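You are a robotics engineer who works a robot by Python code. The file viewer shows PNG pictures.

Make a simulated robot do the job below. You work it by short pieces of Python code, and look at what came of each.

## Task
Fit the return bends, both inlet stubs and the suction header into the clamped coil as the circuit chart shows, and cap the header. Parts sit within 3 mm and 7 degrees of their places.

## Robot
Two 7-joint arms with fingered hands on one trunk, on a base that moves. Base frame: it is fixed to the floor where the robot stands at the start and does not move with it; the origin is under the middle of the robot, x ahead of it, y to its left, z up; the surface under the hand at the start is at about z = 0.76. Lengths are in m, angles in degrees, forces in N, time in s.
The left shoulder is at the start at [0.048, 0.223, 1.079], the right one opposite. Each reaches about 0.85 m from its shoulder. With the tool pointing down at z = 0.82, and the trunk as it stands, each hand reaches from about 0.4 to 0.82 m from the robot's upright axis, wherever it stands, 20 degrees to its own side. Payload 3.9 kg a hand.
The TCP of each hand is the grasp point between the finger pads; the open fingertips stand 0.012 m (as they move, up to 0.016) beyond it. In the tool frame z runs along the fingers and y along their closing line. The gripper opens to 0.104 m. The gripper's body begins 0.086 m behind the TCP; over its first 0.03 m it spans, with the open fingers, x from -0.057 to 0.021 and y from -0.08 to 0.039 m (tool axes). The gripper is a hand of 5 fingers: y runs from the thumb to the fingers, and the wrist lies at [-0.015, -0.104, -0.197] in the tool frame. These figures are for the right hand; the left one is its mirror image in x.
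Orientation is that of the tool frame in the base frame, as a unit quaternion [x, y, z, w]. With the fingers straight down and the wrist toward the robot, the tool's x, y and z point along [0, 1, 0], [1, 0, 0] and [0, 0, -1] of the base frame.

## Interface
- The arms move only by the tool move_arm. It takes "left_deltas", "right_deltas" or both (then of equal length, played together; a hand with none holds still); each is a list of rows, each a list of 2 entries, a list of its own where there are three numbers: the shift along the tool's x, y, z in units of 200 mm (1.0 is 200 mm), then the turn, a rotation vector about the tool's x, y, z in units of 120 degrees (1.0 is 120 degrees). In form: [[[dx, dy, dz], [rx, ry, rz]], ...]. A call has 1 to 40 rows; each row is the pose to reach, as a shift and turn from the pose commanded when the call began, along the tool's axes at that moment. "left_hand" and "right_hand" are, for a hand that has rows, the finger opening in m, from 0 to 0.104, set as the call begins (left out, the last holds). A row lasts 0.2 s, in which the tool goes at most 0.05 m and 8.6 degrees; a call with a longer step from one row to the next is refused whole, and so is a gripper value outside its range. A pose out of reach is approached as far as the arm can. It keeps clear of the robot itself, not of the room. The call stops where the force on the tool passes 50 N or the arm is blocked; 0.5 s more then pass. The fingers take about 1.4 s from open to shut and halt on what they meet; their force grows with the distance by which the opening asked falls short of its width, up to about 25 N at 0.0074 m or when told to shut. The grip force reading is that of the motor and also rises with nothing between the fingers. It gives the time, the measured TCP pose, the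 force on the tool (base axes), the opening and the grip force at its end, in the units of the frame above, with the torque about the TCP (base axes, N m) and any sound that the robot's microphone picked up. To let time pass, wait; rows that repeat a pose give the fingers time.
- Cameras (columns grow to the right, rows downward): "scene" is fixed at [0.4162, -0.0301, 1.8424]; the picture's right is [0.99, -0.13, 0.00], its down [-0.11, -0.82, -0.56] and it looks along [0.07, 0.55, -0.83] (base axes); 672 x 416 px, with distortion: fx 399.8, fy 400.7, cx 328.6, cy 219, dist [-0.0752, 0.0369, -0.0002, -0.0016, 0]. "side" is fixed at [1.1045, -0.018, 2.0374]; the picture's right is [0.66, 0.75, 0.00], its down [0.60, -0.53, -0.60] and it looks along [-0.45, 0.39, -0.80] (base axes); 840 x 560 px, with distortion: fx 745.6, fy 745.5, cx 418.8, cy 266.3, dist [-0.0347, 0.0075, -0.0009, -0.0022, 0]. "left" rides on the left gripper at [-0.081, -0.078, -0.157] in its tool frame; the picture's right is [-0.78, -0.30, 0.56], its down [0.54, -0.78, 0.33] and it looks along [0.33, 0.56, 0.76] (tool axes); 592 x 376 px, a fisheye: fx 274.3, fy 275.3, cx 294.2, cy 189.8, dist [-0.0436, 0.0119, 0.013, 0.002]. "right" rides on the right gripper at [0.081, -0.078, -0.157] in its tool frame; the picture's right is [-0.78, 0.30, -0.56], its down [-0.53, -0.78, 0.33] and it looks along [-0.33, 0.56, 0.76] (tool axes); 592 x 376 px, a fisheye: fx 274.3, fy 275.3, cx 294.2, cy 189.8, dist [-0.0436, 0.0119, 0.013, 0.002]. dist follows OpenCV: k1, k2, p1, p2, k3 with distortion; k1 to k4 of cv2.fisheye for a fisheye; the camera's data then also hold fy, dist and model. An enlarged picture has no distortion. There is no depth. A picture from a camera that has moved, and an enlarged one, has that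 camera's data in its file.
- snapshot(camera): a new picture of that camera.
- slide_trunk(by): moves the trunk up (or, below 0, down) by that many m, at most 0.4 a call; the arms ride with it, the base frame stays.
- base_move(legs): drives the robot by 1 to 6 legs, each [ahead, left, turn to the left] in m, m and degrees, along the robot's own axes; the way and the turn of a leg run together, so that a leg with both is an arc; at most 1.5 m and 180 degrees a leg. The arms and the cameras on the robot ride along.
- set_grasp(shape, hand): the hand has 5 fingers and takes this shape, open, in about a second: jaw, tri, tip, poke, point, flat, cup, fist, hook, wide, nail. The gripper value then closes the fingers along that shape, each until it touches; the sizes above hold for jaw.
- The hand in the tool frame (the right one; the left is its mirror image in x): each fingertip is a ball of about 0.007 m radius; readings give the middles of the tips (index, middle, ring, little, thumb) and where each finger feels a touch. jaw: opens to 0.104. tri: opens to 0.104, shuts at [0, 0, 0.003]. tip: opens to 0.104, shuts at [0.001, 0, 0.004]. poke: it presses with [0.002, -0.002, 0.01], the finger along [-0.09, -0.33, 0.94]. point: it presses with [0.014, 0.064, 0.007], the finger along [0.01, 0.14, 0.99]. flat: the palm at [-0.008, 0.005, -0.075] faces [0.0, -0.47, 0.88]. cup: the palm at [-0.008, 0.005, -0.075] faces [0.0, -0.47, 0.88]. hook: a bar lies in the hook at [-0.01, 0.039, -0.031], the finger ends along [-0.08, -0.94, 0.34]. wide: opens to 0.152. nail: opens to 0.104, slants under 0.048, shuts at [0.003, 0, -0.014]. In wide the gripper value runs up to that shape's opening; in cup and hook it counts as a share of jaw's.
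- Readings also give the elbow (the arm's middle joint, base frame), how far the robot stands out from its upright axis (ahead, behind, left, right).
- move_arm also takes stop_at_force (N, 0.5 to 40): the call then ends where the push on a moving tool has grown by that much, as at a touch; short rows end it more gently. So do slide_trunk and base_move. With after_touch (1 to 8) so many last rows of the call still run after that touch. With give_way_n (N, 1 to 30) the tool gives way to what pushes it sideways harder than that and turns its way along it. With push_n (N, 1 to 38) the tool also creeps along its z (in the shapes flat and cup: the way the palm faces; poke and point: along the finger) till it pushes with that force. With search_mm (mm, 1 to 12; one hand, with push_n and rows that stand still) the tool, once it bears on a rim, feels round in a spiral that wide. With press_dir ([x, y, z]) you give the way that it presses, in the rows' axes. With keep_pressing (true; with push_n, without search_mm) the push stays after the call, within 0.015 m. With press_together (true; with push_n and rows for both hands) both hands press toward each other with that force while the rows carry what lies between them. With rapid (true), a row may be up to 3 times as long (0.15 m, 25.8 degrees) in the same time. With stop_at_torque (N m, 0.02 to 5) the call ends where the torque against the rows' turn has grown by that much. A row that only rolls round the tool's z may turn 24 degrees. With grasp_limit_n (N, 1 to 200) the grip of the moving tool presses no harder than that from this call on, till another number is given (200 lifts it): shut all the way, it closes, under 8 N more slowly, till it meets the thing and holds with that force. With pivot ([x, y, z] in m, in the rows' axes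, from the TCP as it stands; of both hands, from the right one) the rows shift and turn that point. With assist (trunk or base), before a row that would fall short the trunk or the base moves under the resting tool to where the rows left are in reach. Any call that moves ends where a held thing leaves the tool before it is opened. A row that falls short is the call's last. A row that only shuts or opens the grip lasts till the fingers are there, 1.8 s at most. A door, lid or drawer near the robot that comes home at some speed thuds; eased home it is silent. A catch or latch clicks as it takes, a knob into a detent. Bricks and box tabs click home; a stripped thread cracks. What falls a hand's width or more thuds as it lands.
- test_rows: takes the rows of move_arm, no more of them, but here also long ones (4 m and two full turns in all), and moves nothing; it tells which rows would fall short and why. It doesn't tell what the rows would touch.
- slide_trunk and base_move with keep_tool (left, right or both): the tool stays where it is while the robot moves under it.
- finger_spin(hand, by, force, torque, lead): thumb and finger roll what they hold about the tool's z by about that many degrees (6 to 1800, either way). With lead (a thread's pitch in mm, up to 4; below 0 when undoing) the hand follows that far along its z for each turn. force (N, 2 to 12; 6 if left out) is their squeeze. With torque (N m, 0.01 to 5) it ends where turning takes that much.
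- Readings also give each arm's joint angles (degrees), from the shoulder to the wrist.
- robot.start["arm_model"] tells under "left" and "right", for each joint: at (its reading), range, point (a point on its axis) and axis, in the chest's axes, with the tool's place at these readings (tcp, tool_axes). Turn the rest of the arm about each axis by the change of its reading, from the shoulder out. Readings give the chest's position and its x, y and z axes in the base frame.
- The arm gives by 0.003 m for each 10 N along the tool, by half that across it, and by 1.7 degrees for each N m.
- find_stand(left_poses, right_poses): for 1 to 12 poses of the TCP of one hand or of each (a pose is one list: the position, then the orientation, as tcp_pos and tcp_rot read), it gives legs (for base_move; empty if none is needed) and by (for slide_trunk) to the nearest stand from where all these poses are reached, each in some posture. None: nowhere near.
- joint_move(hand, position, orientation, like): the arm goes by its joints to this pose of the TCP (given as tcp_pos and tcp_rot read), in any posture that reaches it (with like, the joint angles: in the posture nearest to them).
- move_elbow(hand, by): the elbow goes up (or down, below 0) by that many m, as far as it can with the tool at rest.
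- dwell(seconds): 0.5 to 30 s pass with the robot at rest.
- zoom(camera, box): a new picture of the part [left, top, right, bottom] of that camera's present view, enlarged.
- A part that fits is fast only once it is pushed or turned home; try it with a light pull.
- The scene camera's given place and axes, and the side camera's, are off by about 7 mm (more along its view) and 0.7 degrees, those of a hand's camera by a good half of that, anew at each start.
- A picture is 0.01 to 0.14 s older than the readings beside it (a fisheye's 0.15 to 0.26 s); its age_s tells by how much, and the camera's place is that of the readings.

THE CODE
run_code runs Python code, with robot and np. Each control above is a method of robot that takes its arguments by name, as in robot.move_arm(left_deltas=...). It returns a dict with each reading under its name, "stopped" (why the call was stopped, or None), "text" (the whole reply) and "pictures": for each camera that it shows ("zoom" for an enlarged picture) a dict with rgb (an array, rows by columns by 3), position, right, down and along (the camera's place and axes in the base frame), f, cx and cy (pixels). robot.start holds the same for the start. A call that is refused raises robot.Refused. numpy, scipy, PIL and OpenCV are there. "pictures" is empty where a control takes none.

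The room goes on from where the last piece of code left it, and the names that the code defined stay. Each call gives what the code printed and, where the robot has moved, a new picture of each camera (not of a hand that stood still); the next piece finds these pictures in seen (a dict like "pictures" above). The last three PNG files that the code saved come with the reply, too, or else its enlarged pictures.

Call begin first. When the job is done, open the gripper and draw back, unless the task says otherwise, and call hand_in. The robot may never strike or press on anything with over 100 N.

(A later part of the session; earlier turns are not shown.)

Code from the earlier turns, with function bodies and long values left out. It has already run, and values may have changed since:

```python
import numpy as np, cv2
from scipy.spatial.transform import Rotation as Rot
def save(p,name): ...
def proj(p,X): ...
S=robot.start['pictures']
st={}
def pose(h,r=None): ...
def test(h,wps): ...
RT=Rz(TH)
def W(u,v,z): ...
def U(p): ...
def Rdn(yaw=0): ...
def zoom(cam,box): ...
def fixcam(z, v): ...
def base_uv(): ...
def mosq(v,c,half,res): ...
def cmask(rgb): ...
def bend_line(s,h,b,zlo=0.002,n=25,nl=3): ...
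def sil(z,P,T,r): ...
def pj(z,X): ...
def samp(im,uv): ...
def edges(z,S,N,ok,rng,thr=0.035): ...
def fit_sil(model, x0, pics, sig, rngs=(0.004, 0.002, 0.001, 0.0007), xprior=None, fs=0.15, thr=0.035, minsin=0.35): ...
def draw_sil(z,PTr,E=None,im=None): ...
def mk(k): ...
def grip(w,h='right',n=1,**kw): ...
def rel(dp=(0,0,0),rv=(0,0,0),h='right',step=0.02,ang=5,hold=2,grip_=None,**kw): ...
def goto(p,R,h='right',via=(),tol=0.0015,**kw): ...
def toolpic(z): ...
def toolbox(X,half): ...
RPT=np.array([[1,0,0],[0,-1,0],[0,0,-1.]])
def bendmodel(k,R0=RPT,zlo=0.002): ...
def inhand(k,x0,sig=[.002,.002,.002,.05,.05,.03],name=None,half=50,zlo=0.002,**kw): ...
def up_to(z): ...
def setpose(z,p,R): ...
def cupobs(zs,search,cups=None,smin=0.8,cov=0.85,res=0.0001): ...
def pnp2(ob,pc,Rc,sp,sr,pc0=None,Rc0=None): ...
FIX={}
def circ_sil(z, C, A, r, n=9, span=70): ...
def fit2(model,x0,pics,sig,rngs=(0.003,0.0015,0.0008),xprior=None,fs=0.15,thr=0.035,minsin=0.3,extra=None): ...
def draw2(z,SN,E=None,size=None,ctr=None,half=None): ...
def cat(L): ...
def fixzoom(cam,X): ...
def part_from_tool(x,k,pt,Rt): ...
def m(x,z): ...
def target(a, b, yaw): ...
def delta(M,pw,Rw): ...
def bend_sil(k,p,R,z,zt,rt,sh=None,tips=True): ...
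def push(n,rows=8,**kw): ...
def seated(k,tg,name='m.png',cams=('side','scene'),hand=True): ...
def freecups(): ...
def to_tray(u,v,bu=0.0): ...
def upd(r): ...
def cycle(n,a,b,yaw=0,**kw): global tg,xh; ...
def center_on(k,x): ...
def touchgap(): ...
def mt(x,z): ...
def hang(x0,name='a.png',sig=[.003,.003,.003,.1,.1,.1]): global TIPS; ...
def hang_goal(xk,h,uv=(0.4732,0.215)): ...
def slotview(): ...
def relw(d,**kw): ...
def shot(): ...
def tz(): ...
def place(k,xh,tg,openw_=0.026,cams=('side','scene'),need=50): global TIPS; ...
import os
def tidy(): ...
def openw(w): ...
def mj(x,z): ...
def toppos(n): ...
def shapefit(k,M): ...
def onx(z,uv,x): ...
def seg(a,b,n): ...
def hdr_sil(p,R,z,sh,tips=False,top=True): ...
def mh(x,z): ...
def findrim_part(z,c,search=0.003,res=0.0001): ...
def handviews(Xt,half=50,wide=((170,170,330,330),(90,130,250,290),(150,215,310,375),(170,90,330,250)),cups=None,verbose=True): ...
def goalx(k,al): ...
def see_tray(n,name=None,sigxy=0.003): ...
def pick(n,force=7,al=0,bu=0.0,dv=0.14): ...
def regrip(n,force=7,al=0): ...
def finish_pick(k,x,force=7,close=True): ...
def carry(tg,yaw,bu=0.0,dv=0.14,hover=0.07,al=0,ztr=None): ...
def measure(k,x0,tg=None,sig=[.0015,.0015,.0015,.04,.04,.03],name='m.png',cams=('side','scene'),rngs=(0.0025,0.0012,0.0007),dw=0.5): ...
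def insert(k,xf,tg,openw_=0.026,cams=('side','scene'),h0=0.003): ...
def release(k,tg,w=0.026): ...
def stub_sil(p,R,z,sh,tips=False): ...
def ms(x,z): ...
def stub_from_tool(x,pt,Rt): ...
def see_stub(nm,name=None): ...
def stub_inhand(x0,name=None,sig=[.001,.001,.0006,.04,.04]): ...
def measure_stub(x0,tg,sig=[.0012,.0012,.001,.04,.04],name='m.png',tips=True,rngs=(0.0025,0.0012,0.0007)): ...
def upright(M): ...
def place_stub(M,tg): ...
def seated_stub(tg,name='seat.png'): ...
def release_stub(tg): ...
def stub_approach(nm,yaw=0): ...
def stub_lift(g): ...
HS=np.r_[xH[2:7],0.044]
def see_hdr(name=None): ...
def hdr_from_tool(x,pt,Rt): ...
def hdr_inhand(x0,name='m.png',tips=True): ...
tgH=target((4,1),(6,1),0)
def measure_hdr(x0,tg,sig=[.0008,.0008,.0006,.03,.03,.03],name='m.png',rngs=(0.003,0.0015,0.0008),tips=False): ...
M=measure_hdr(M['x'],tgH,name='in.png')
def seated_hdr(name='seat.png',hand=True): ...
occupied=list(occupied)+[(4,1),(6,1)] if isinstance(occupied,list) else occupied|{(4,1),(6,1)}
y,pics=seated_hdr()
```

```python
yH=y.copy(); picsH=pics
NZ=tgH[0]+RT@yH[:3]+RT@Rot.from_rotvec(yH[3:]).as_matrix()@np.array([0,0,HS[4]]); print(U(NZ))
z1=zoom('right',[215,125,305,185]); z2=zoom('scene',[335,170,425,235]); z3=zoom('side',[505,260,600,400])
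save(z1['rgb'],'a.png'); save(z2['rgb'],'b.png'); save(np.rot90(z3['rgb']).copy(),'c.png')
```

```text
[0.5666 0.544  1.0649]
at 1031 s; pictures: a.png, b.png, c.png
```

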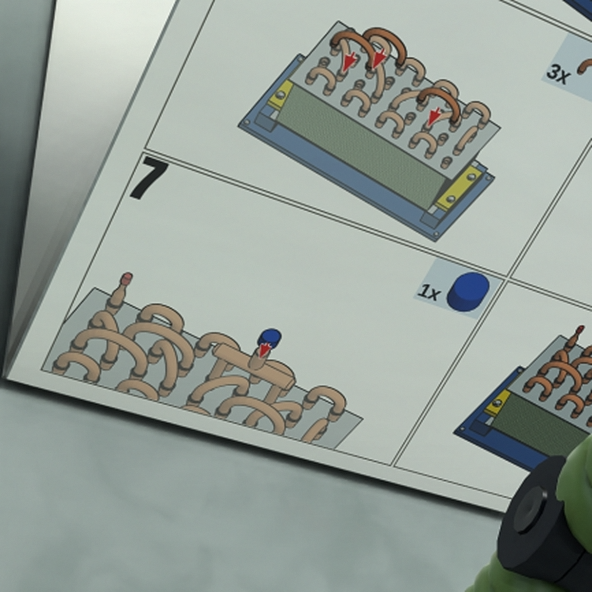

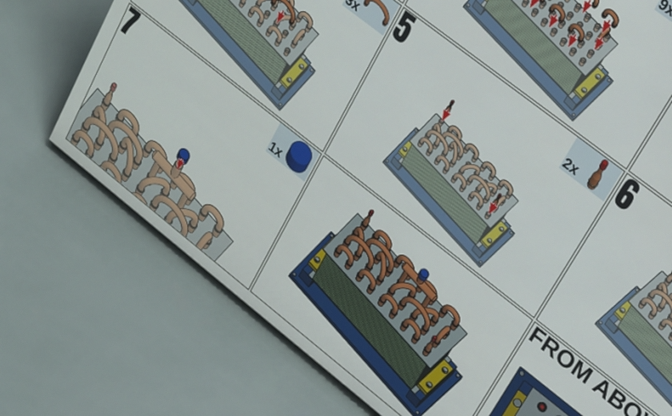

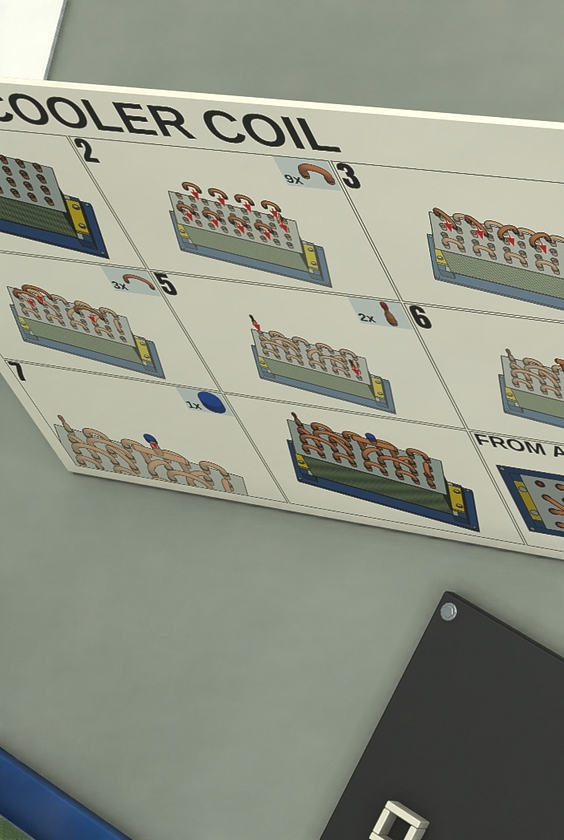

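```python
ZTRAVEL=1.18
to_tray(0.77,0.045,bu=0.10)
print(base_uv(),U(pose('right')[0]))
s=test('right',[(W(0.765,0.05,0.95),Rdn(0)),(W(0.77,0.045,0.84),Rdn(0)),(W(0.77,0.045,0.775),Rdn(0))]); print(s[:600])
```

```text
base (array([0.1031, 0.1916]), 19.0) None
(array([0.1031, 0.1916]), 19.0) [0.654  0.0579 1.1787]
every row is in reach
right fingertips at the last pose, as now bent (base frame): [[0.739, 0.295, 0.771], [0.744, 0.279, 0.771], [0.72, 0.253, 0.83], [0.723, 0.243, 0.836], [0.695, 0.272, 0.772]]
at 1036 s; pictures: scene, right, left, side
```

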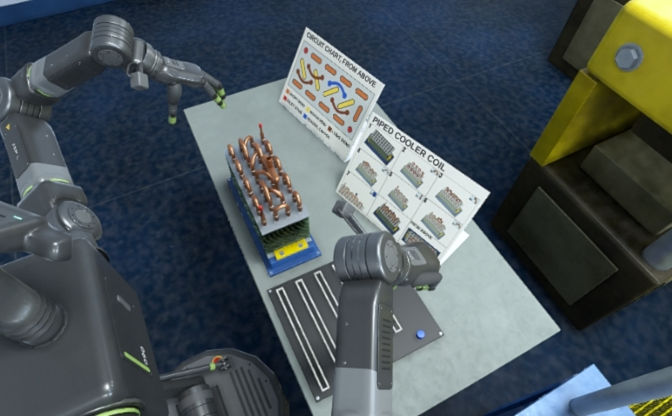

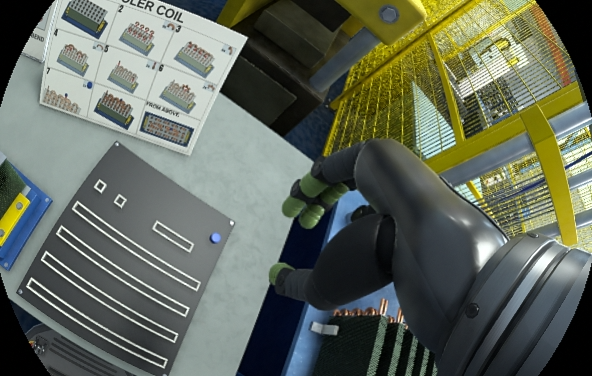

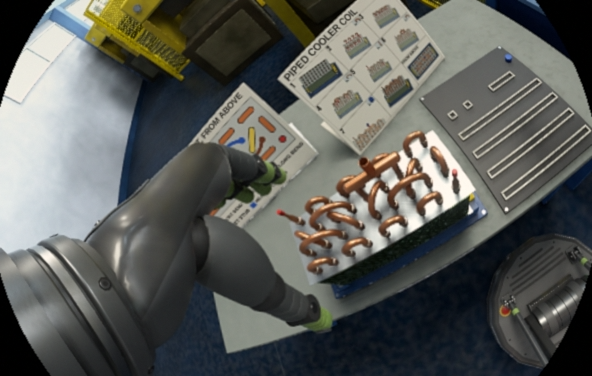

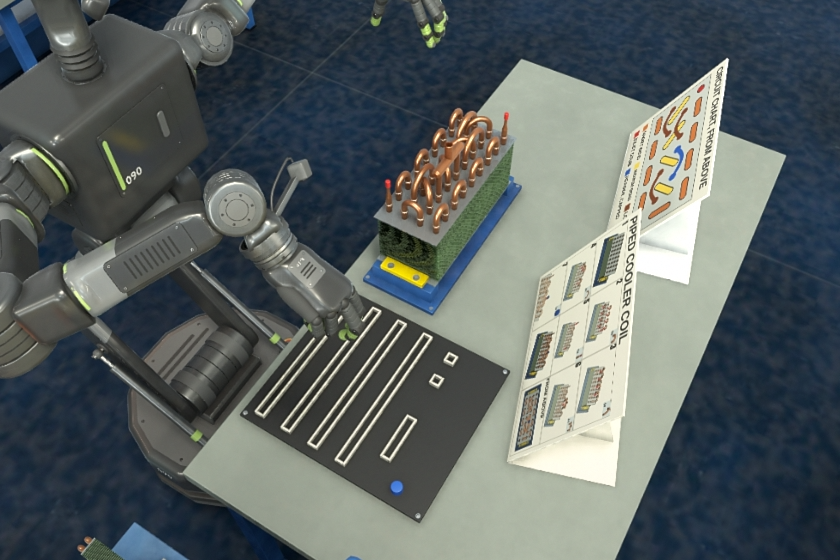

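```python
goto(W(0.77,0.045,0.90),Rdn(0),via=[(W(0.74,0.05,1.05),Rdn(0))],tol=0.003)
upd(robot.dwell(seconds=0.8)); p,R=pose('right')
C0=W(0.77,0.045,0.777)
zc1=fixcam(zoom('right',toolbox(R.T@(C0-p),32)),dict(p=p,R=R))
def fixzoom2(cam,X,w):
    q=proj(setpose(S[cam],*FIX[cam]),X)[0]
    a=(840/560) if cam=='side' else 672/416
    return setpose(zoom(cam,[q[0]-w,q[1]-w/a,q[0]+w,q[1]+w/a]),*FIX[cam])
zc2=fixzoom('side',C0); zc3=fixzoom('scene',C0)
print(zc1['rgb'].shape,zc2['rgb'].shape,zc3['rgb'].shape)
save(zc1['rgb'],'a.png'); save(zc2['rgb'],'b.png'); save(zc3['rgb'],'c.png')
m_=cmask(zc1['rgb']); print(m_.shape,m_.dtype,np.percentile(m_,[1,10,50,90,99]))
m_=cmask(picsH[1]['rgb']); print(np.percentile(m_,[1,10,50,90,99]))
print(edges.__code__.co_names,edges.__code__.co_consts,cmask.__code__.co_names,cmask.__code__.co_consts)
```

```text
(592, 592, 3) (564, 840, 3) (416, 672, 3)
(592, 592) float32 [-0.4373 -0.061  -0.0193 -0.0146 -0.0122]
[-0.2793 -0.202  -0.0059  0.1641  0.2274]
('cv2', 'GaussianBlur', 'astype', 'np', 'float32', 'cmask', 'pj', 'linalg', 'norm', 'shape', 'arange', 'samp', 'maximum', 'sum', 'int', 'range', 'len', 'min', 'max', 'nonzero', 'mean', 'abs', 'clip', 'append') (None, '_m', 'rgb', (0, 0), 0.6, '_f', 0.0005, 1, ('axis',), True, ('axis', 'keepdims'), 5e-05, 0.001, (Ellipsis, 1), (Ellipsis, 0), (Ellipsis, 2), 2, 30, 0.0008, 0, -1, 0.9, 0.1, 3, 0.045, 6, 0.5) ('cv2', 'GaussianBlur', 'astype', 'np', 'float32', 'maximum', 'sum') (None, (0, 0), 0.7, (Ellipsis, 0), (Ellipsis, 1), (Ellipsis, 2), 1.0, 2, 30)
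at 1039 s; pictures: scene, right, side, a.png, b.png, c.png
```

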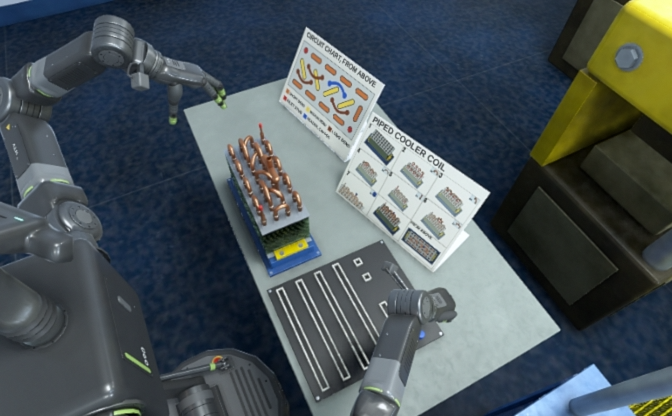

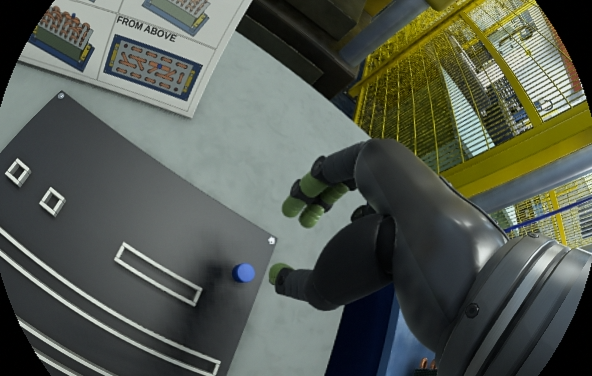

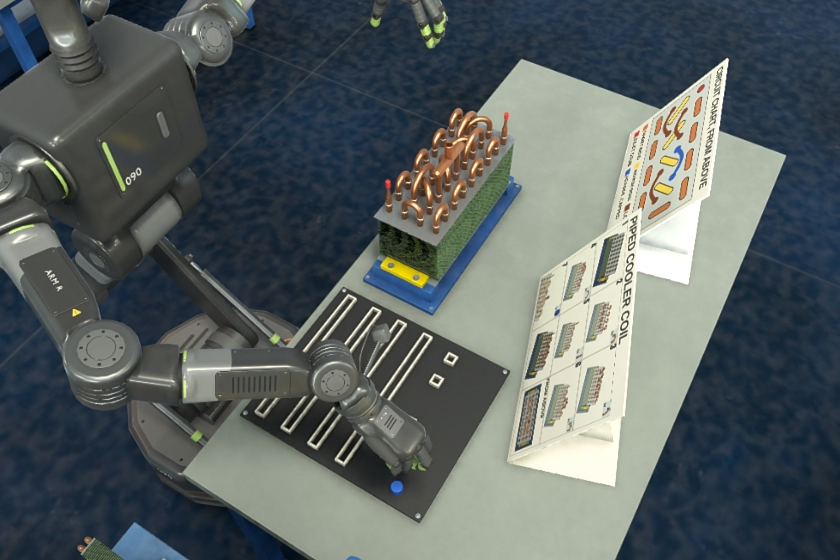

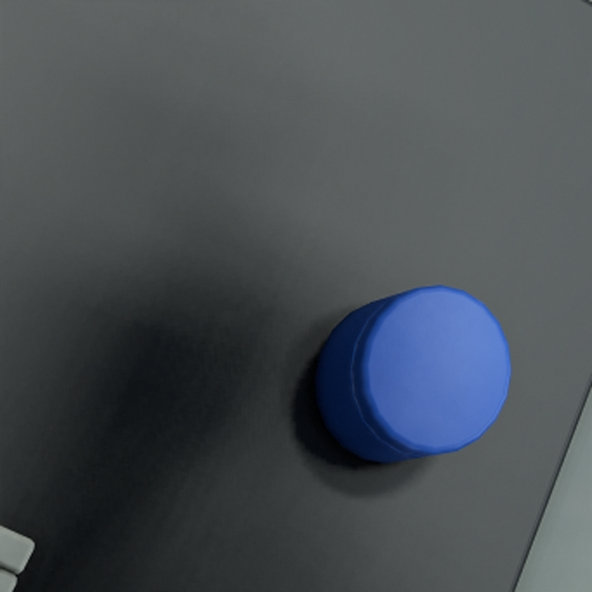

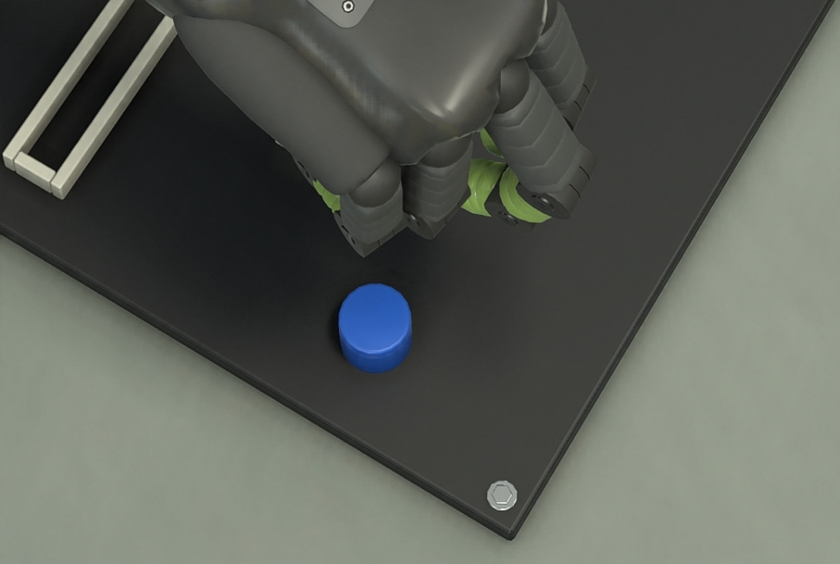

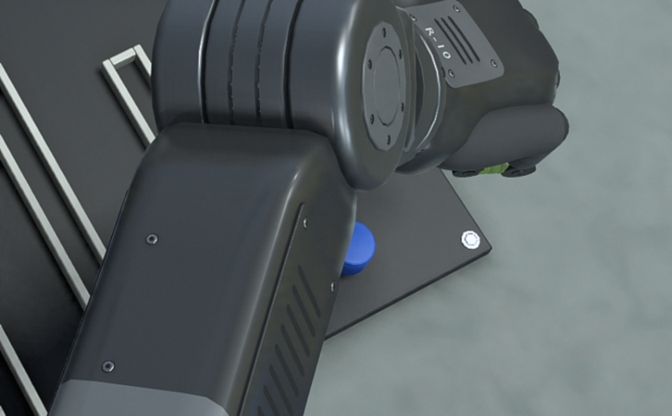

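```python
from scipy.optimize import least_squares
from scipy.spatial import ConvexHull
def bluemask(rgb):
    f=cv2.GaussianBlur(rgb.astype(np.float32),(0,0),0.8)
    return (f[...,2]-np.maximum(f[...,0],f[...,1]))/np.maximum(f.sum(2),40)
def bluepts(z,X,thr=0.11,rad=0.02):
    b=bluemask(z['rgb']); c=pj(z,np.reshape(X,(1,3)))[0]
    sc=z['f']/np.linalg.norm(X-z['position'])
    yy,xx=np.mgrid[:b.shape[0],:b.shape[1]]
    m=((b>thr)&(np.hypot(xx-c[0],yy-c[1])<rad*sc)).astype(np.uint8)
    m=cv2.morphologyEx(m,cv2.MORPH_OPEN,np.ones((3,3),np.uint8))
    cs,_=cv2.findContours(m,cv2.RETR_EXTERNAL,cv2.CHAIN_APPROX_NONE)
    cs=[c_[:,0].astype(float) for c_ in cs if len(c_)>25]
    if not cs: return np.zeros((0,2)),sc
    P=np.vstack(cs); k=max(1,len(P)//150)
    return P[::k],sc
_a=np.linspace(0,2*np.pi,64,endpoint=False); _C=np.c_[np.cos(_a),np.sin(_a),0*_a]
def caphull(z,p,R,rc,hc,ch=0.0005):
    P=np.vstack([_C*rc+[0,0,ch],_C*(rc-ch),_C*rc+[0,0,hc-ch],_C*(rc-ch)+[0,0,hc]])
    q=pj(z,p+P@R.T); H=ConvexHull(q); return q[H.vertices],H.equations
def capres(z,P,sc,p,R,rc,hc):
    q,eq=caphull(z,p,R,rc,hc)
    return ((P@eq[:,:2].T+eq[:,2]).max(1)+0.5)/sc*1000
def capdraw(z,P,p,R,rc,hc,size=520,half=0.025,extra=None):
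    im=z['rgb'].copy(); q,_=caphull(z,p,R,rc,hc); c=pj(z,(p+R[:,2]*hc/2)[None])[0]
    sc=z['f']/np.linalg.norm(p-z['position']); k=size/(2*half*sc)
    A=np.array([[k,0,size/2-k*c[0]],[0,k,size/2-k*c[1]]]); im=cv2.warpAffine(im,A,(size,size),flags=cv2.INTER_CUBIC)
    T=lambda Q:(Q@A[:,:2].T+A[:,2])
    for a in T(q)[::2]: cv2.circle(im,(int(round(a[0])),int(round(a[1]))),1,(0,255,0),-1)
    if extra is not None:
        for a in T(pj(z,extra)): cv2.circle(im,(int(round(a[0])),int(round(a[1]))),1,(255,255,0),-1)
    return im
cv_=[zc1]
for uvz in [(0.74,0.075,0.84),(0.77,0.02,0.83),(0.77,0.036,0.82)]:
    goto(W(*uvz),Rdn(0),tol=0.003); upd(robot.dwell(seconds=0.8)); p,R=pose('right')
    cv_.append(fixcam(zoom('right',toolbox(R.T@(W(0.772,0.034,0.777)-p),32)),dict(p=p,R=R)))
ob=[(z,)+bluepts(z,W(0.772,0.034,0.777),rad=0.03) for z in cv_]
def res(x):
    out=[capres(z,P,sc,W(*x[:3])+x[5+3*i:8+3*i],np.eye(3),x[3],x[4])/0.1/np.sqrt(max(len(P),1)/20) for i,(z,P,sc) in enumerate(ob)]
    return np.concatenate(out+[x[5:]/0.0006,[(x[2]-0.769)/0.001]])
s=least_squares(res,np.r_[0.772,0.034,0.769,0.01,0.016,np.zeros(3*len(ob))],x_scale=0.001,loss='soft_l1')
xc=s.x; print(np.round(xc[:5],4),np.round(xc[5:]*1000,1),[len(o[1]) for o in ob])
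save(np.hstack([capdraw(z,P,W(*xc[:3])+xc[5+3*i:8+3*i],np.eye(3),xc[3],xc[4],size=400,half=0.02) for i,(z,P,sc) in enumerate(ob)]),'a.png')
for f in('b.png','c.png'): os.remove(f)
```

```text
[0.7626 0.0293 0.7725 0.0104 0.0165] [ 1.1 -1.  -0.3  1.1 -0.1 -1.6 -1.4  0.2  5.1 -0.9  0.6  1.7] [192, 172, 151, 165]
at 1046 s; pictures: scene, right, side, a.png
```

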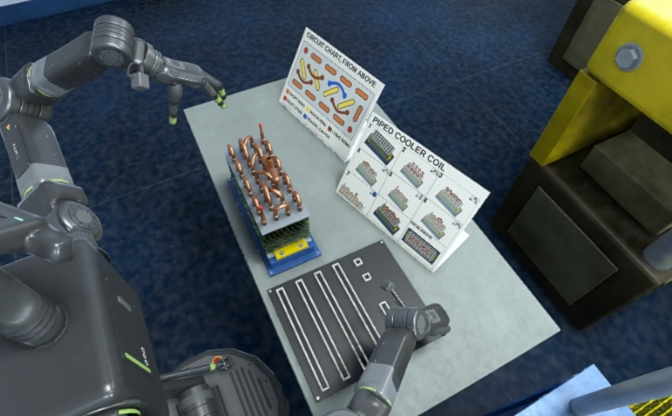

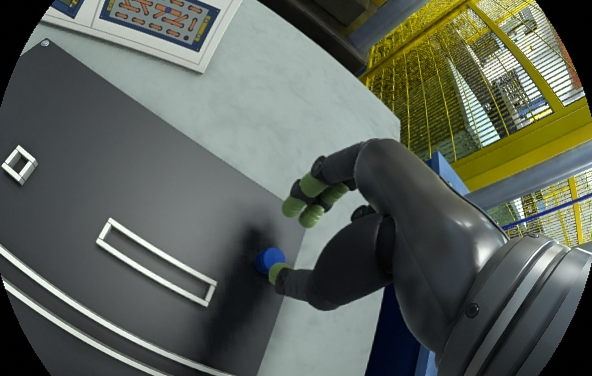

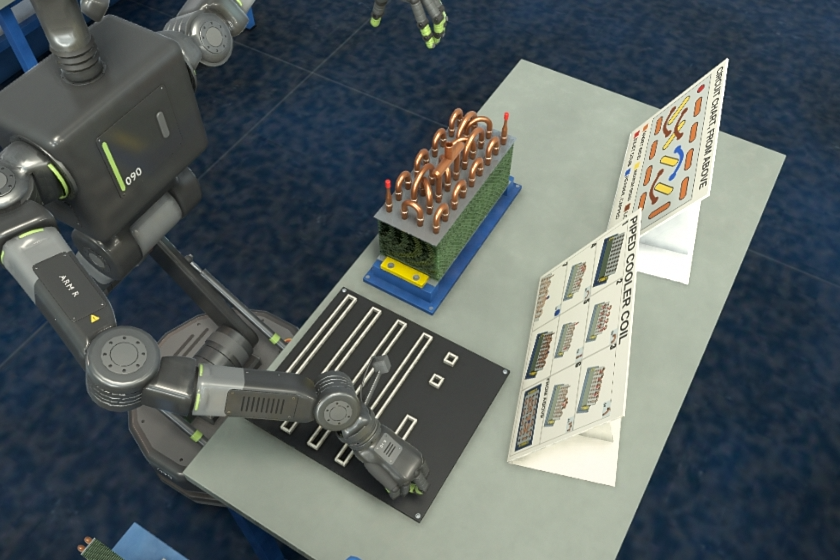

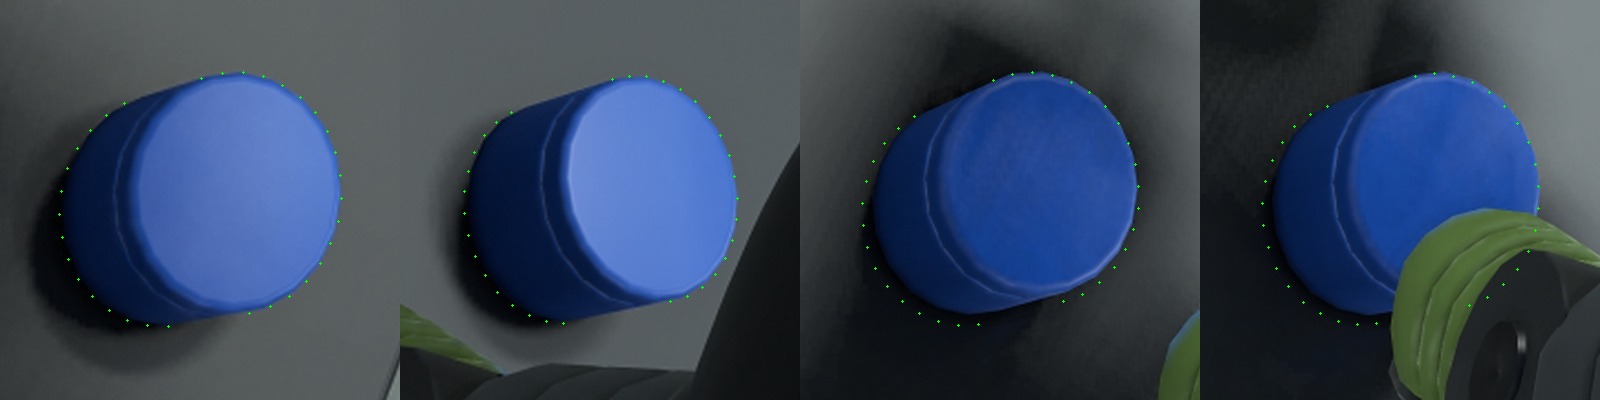

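```python
def bluemask(rgb):
    f=cv2.GaussianBlur(rgb.astype(np.float32),(0,0),0.8); d=f[...,2]-np.maximum(f[...,0],f[...,1])
    return d/np.maximum(f.sum(2),150)
ob=[(z,)+bluepts(z,W(0.765,0.03,0.777),thr=0.12,rad=0.03) for z in cv_]
s=least_squares(res,np.r_[0.763,0.029,0.769,0.01,0.016,np.zeros(3*len(ob))],x_scale=0.001,loss='cauchy')
xc=s.x; print(np.round(xc[:5],4),np.round(xc[5:]*1000,1),[len(o[1]) for o in ob])
save(np.hstack([capdraw(z,P,W(*xc[:3])+xc[5+3*i:8+3*i],np.eye(3),xc[3],xc[4],size=400,half=0.02) for i,(z,P,sc) in enumerate(ob)]),'a.png')
P,sc=bluepts(zc2,W(0.765,0.03,0.777),thr=0.12,rad=0.03)
s2=least_squares(lambda x:capres(zc2,P,sc,W(x[0],x[1],0.769),np.eye(3),x[2],x[3]),[0.763,0.029,0.01,0.016],x_scale=0.001,loss='soft_l1',f_scale=0.1); print(np.round(s2.x,4))
```

```text
[0.7648 0.0269 0.7689 0.0105 0.0158] [-0.3 -0.5  0.1  0.2  0.2 -0.1  0.1 -0.   1.2 -0.   0.1 -0.4] [179, 197, 172, 180]
[0.7662 0.0267 0.0106 0.0162]
at 1046 s; pictures: a.png
```

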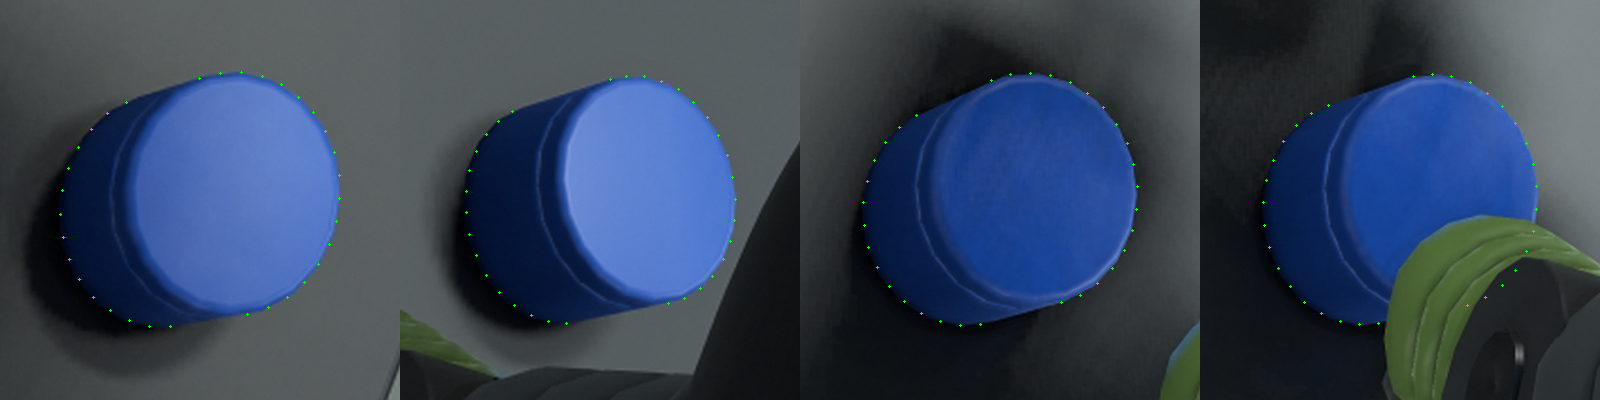

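```python
CP=W(0.765,0.027,0.769); RCAP,HCAP=0.0105,0.016
def see_cap(name='a.png'):
    upd(robot.dwell(seconds=0.6)); p,R=pose('right')
    z=fixcam(zoom('right',toolbox(R.T@(CP+[0,0,0.008]-p),36)),dict(p=p,R=R)); p,R=z['tp'],z['tR']
    P,sc=bluepts(z,CP+[0,0,0.008],thr=0.12,rad=0.025)
    f=lambda y:np.r_[capres(z,P,sc,CP+y,np.eye(3),RCAP,HCAP)/0.1,y[2]/0.0002]
    y=np.zeros(3)
    for fs in(10,3,1): y=least_squares(f,y,x_scale=0.001,loss='cauchy',f_scale=fs).x
    g=R.T@(CP+y-p); rr=f(y)[:-1]
    print('cap shift uvz',np.round(RT.T@y*1000,1),'cap bottom in tool',np.round(g*1000,1),'inl',(np.abs(rr)<2).sum(),len(rr),'tool tilt',np.round(np.degrees(R[2,:2]),1))
    if name: save(capdraw(z,P,CP+y,np.eye(3),RCAP,HCAP,size=600,half=0.028),name)
    return g
openw(0.038)
goto(W(0.7642,0.0273,0.812),Rdn(0),tol=0.002)
g=see_cap()
offc=np.array([-0.0003,0.0008,0.0138])
r=rel(g-offc-[0,0,0.012],step=0.005,stop_at_force=3); assert not r['stopped']
g=see_cap()
print(st['right_fingertips'])
```

```text
cap shift uvz [-0.4 -0.5 -0. ] cap bottom in tool [-0.8  0.  43.5] inl 170 170 tool tilt [0.3 0.1]
cap shift uvz [-1.4 -0.4  0. ] cap bottom in tool [-0.8  1.1 25.7] inl 186 186 tool tilt [0.4 0. ]
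[[0.0091, 0.0257, 0.0041], [-0.008, 0.0261, 0.004], [-0.0251, -0.0073, -0.0549], [-0.0361, -0.0084, -0.0613], [-0.0003, -0.0273, 0.0031]]
at 1051 s; pictures: scene, right, side, a.png
```

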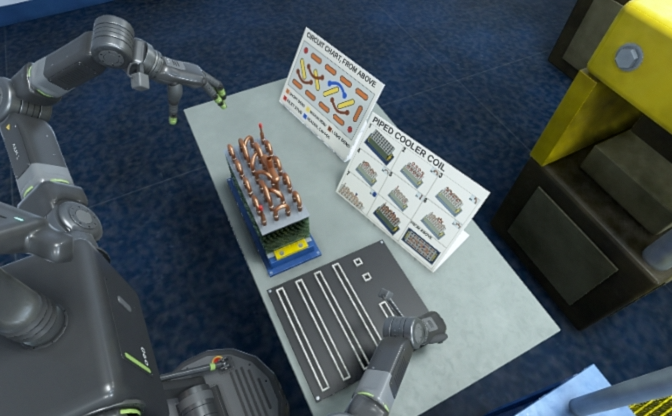

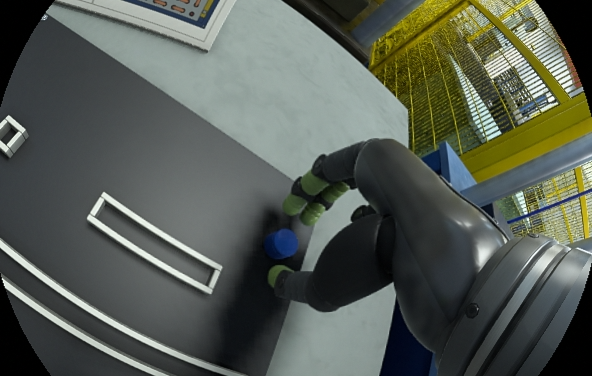

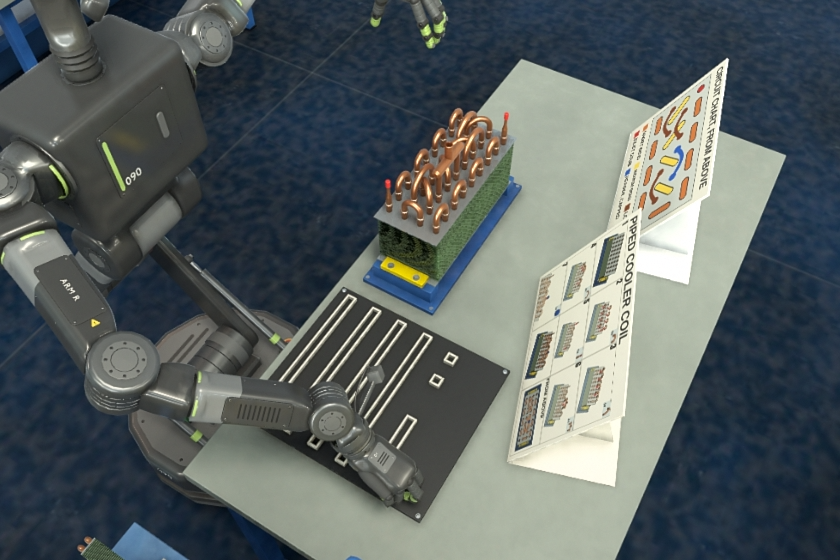

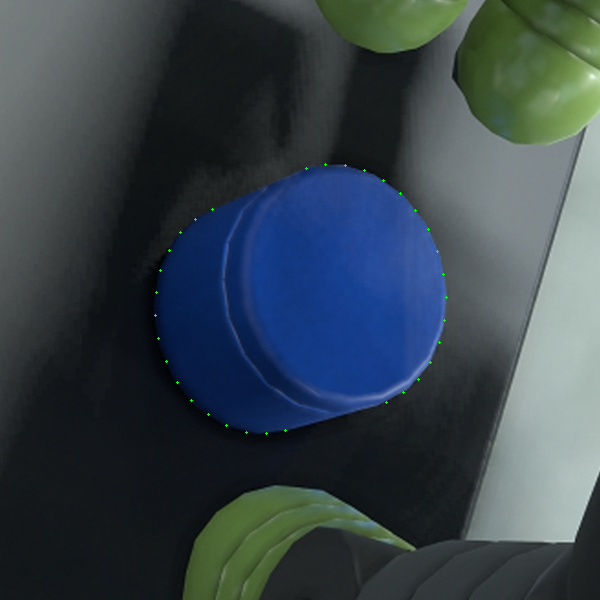

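```python
offc=np.array([0.0,0.0008,0.0133])
r=rel(g-offc,step=0.003,stop_at_force=2.5)
g=see_cap()
for i in range(3):
    d=g-offc
    if np.abs(d).max()<0.0009: break
    rel(d*0.7,step=0.002,stop_at_force=2.5); g=see_cap()
grip(0.026,grasp_limit_n=6); upd(robot.dwell(seconds=0.5)); print(st['right_gripper_width'],st['right_fingertips'],st['right_touch'],st['right_mean force'])
g=see_cap()
```

```text
cap shift uvz [-0.3 -0.4 -0.2] cap bottom in tool [ 1.  -0.3 12.2] inl 158 159 tool tilt [0.4 0.1]
cap shift uvz [-0.4 -0.7  0. ] cap bottom in tool [ 0.5  0.6 13.8] inl 157 157 tool tilt [0.3 0.1]
0.0237 [[0.0083, 0.0201, 0.0045], [-0.0088, 0.0207, 0.0037], [-0.0247, -0.007, -0.0548], [-0.0353, -0.0085, -0.0617], [-0.0011, -0.0214, 0.0033]] [None, None, None, None, None] [0.05, 0.52, 0.17]
cap shift uvz [ 0.3 -0.9 -0.6] cap bottom in tool [ 0.2  1.7 13.8] inl 157 157 tool tilt [0.4 0.1]
at 1057 s; pictures: scene, right, side, a.png
```

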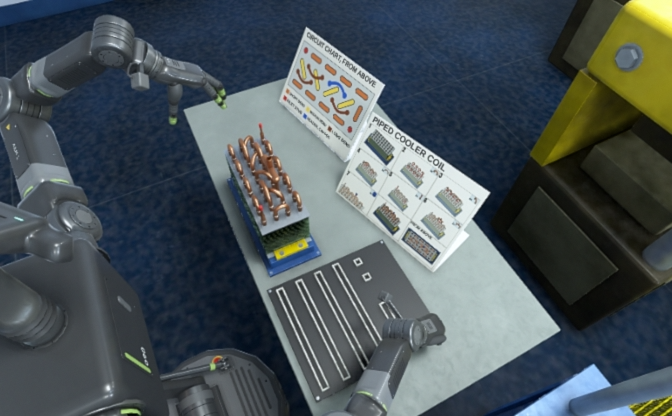

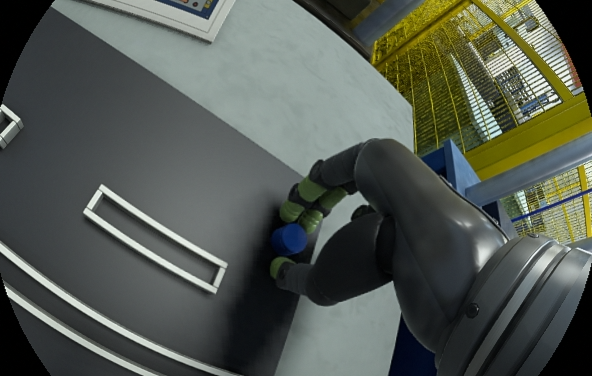

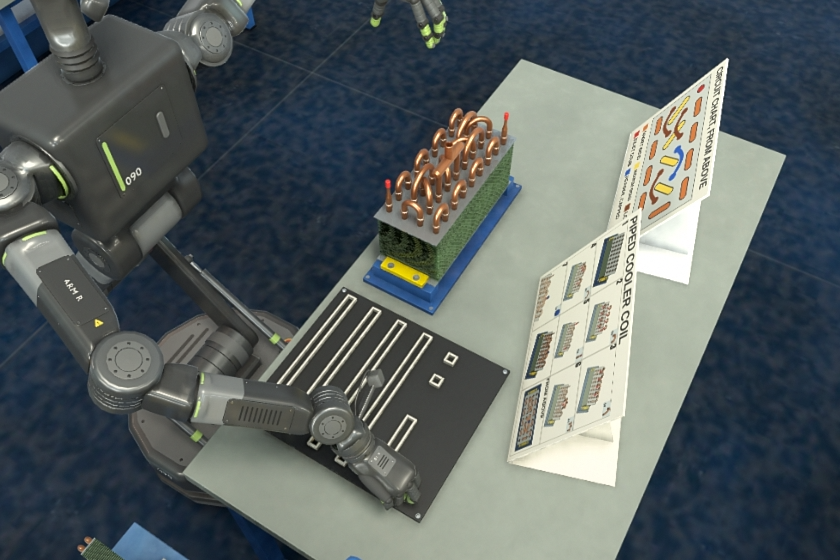

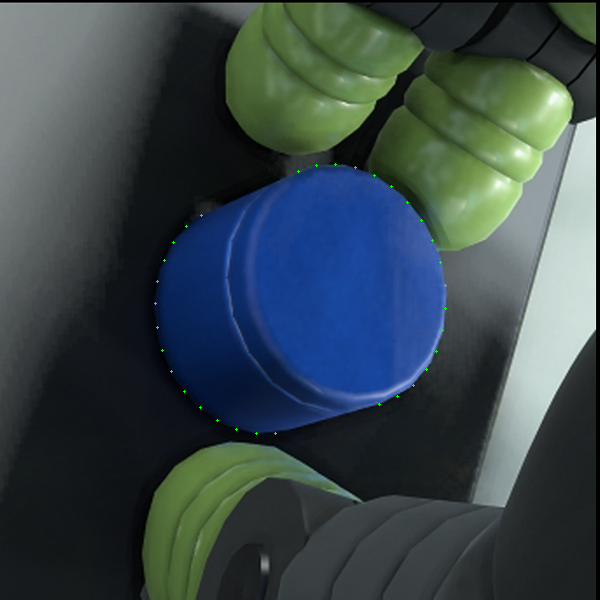

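```python
def cap_from_tool(x,pt,Rt):
    # x: middle of the cap in the tool frame, two tilts; returns centre of the mouth and axes
    Rp=Rt@Rot.from_rotvec([x[3],x[4],0]).as_matrix()@RPT
    return pt+Rt@x[:3]-Rp[:,2]*HCAP/2,Rp
def cap_inhand(x0,name='a.png',sig=(.002,.002,.001,.08,.08)):
    upd(robot.dwell(seconds=0.6)); x0=np.array(x0,float)
    z=toolpic(zoom('right',toolbox(x0[:3],36)))
    P,sc=bluepts(z,x0[:3],thr=0.12,rad=0.02)
    f=lambda x:np.r_[capres(z,P,sc,*cap_from_tool(x,np.zeros(3),np.eye(3)),RCAP,HCAP)/0.1/2,(x-x0)/np.array(sig)]
    x=x0.copy()
    for fs in(3,1,0.5): x=least_squares(f,x,x_scale=[.001]*3+[.05]*2,loss='cauchy',f_scale=fs).x
    rr=f(x)[:-5]*2
    print('cap in tool',np.round(x[:3]*1000,1),np.round(np.degrees(x[3:]),1),'inl',(np.abs(rr)<2).sum(),len(rr))
    if name: save(capdraw(z,P,*cap_from_tool(x,np.zeros(3),np.eye(3)),RCAP,HCAP,size=600,half=0.028),name)
    return x
xk=cap_inhand(np.r_[g-[0,0,0.008],0,0])
grip(0.0,grasp_limit_n=7); upd(robot.dwell(seconds=1.0))
print(st['right_gripper_width'],st['right_grip_force'],st['right_touch'],st['right_mean force'])
xk=cap_inhand(xk)
touchgap()
relw([0,0,0.02],step=0.005)
xk=cap_inhand(xk)
print(st['right_gripper_width'],st['right_grip_force'],st['right_touch'],st['right_mean force'])
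```

```text
cap in tool [0.4 1.6 5.7] [-1.  -1.1] inl 156 156
0.0139 4.7 [[0.0066, 0.0088, 0.0027], [-0.0061, 0.0094, 0.004], None, None, [-0.001, -0.01, 0.0027]] [0.31, 0.04, -0.33]
cap in tool [0.3 0.1 5.2] [-0.4  0.8] inl 121 160
cap in tool [0.4 0.1 5.1] [-0.5 -0.7] inl 102 159
0.0139 4.7 [[0.0072, 0.0078, 0.0029], [-0.0064, 0.0086, 0.0038], None, None, [-0.0012, -0.0097, 0.0032]] [-0.06, 0.37, -0.27]
at 1063 s; pictures: scene, right, side, a.png
```

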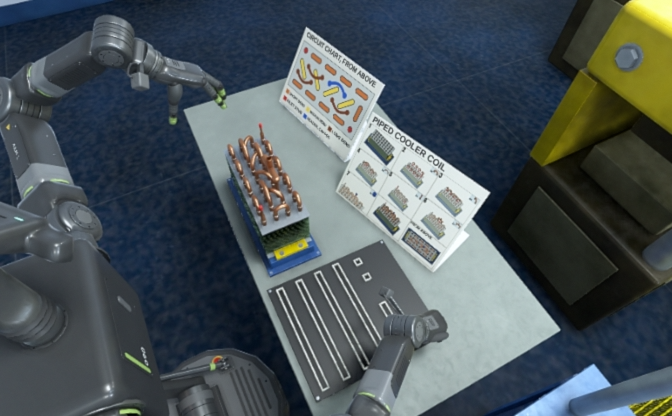

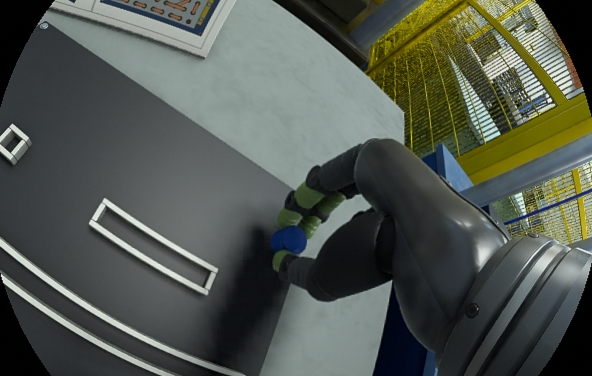

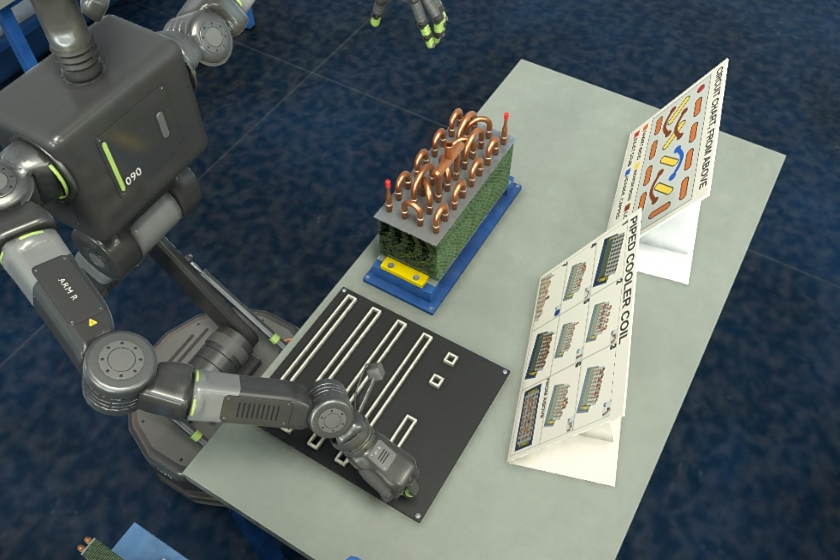

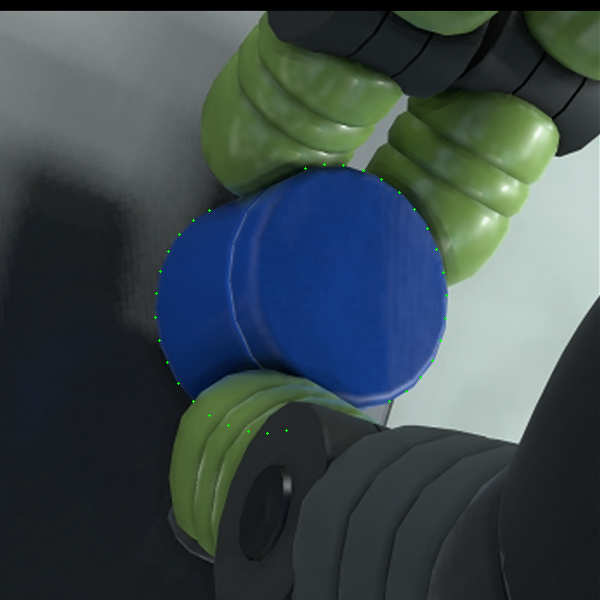

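```python
tgC=(NZ,)
carry(tgC,0,hover=0.05,ztr=1.18)
print(st['right_grip_force'],st['right_touch'])
def measure_cap(x0,name='m.png',sig=(.0006,.0006,.0005,.03,.03),hdr=True):
    global yH,NZ
    upd(robot.dwell(seconds=0.6)); x0=np.array(x0,float)
    zr,pt,Rt=handviews(x0[:3]+[0,0,0.012],half=42)
    pp,Rp=cap_from_tool(x0,pt,Rt)
    pics=[zr]+[fixzoom(c,NZ+[0,0,-0.015]) for c in('side','scene')]
    ob=[(z,)+bluepts(z,pp+Rp[:,2]*0.008,thr=t,rad=0.017) for z,t in zip(pics,(0.12,0.13,0.16))]
    wts=(2,3,3)
    def f(x):
        p_,R_=cap_from_tool(x,pt,Rt)
        o=[capres(z,P,sc,p_+(x[5:8] if i else 0),R_,RCAP,HCAP)/0.1/w if len(P) else np.zeros(0) for i,((z,P,sc),w) in enumerate(zip(ob,wts))]
        return o,np.r_[(x[:5]-x0)/np.array(sig),x[5:8]/0.0005]
    F=lambda x:np.concatenate(f(x)[0]+[f(x)[1]])
    x=np.r_[x0,0,0,0]
    for fs in(1.5,0.7,0.4): x=least_squares(F,x,x_scale=[.001]*3+[.05]*2+[.001]*3,loss='cauchy',f_scale=fs).x
    pp,Rp=cap_from_tool(x,pt,Rt)
    e=RT.T@(pp-NZ); e2=RT.T@(pp+x[5:8]-NZ); ax=np.degrees(RT.T@Rp[:,2])[:2]
    print('cap in tool',np.round(x[:3]*1000,1),np.round(np.degrees(x[3:5]),1),[(int((np.abs(r_*w)<2.5).sum()),len(r_)) for r_,w in zip(f(x)[0],wts)],'| mouth-nozzle uvz hand',np.round(e*1000,1),'fixed',np.round(e2*1000,1),'lean',np.round(ax,1))
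    ring=np.vstack([NZ+_C[::2]*HS[3]]+[NZ+_C[::4]*HS[3]-[0,0,0.02]])
    if name: save(np.hstack([capdraw(z,P,pp+(x[5:8] if i else 0),Rp,RCAP,HCAP,size=520,half=0.035,extra=ring) for i,(z,P,sc) in enumerate(ob)]),name)
    return dict(x=x[:5],pp=pp+x[5:8]/2,Rp=Rp,pt=pt,Rt=Rt,e=(e+e2)/2,ax=ax,pics=pics)
xk=cap_inhand(xk,name=None)
os.remove('a.png')
M=measure_cap(xk)
```

```text
base (array([0.0025, 0.672 ]), 18.4) None
4.9 [[0.0069, 0.0078, 0.0031], [-0.0075, 0.009, 0.0039], None, None, [-0.0001, -0.01, 0.0029]]
cap in tool [-0.3  0.3  5.5] [-1.  0.] inl 97 158
pnp n 45 37 res 0.066 0.31 tcp-reading [ 1.6 -0.9 -3. ] [ 0.05  0.04 -0.05]
cap in tool [-0.3  0.4  5.6] [-3.1  0.3] [(108, 166), (33, 208), (45, 163)] | mouth-nozzle uvz hand [ 0.4  0.8 34.3] fixed [ 0.5 -0.2 37.4] lean [-3.2 -0.2]
at 1073 s; pictures: scene, right, left, side, m.png
```

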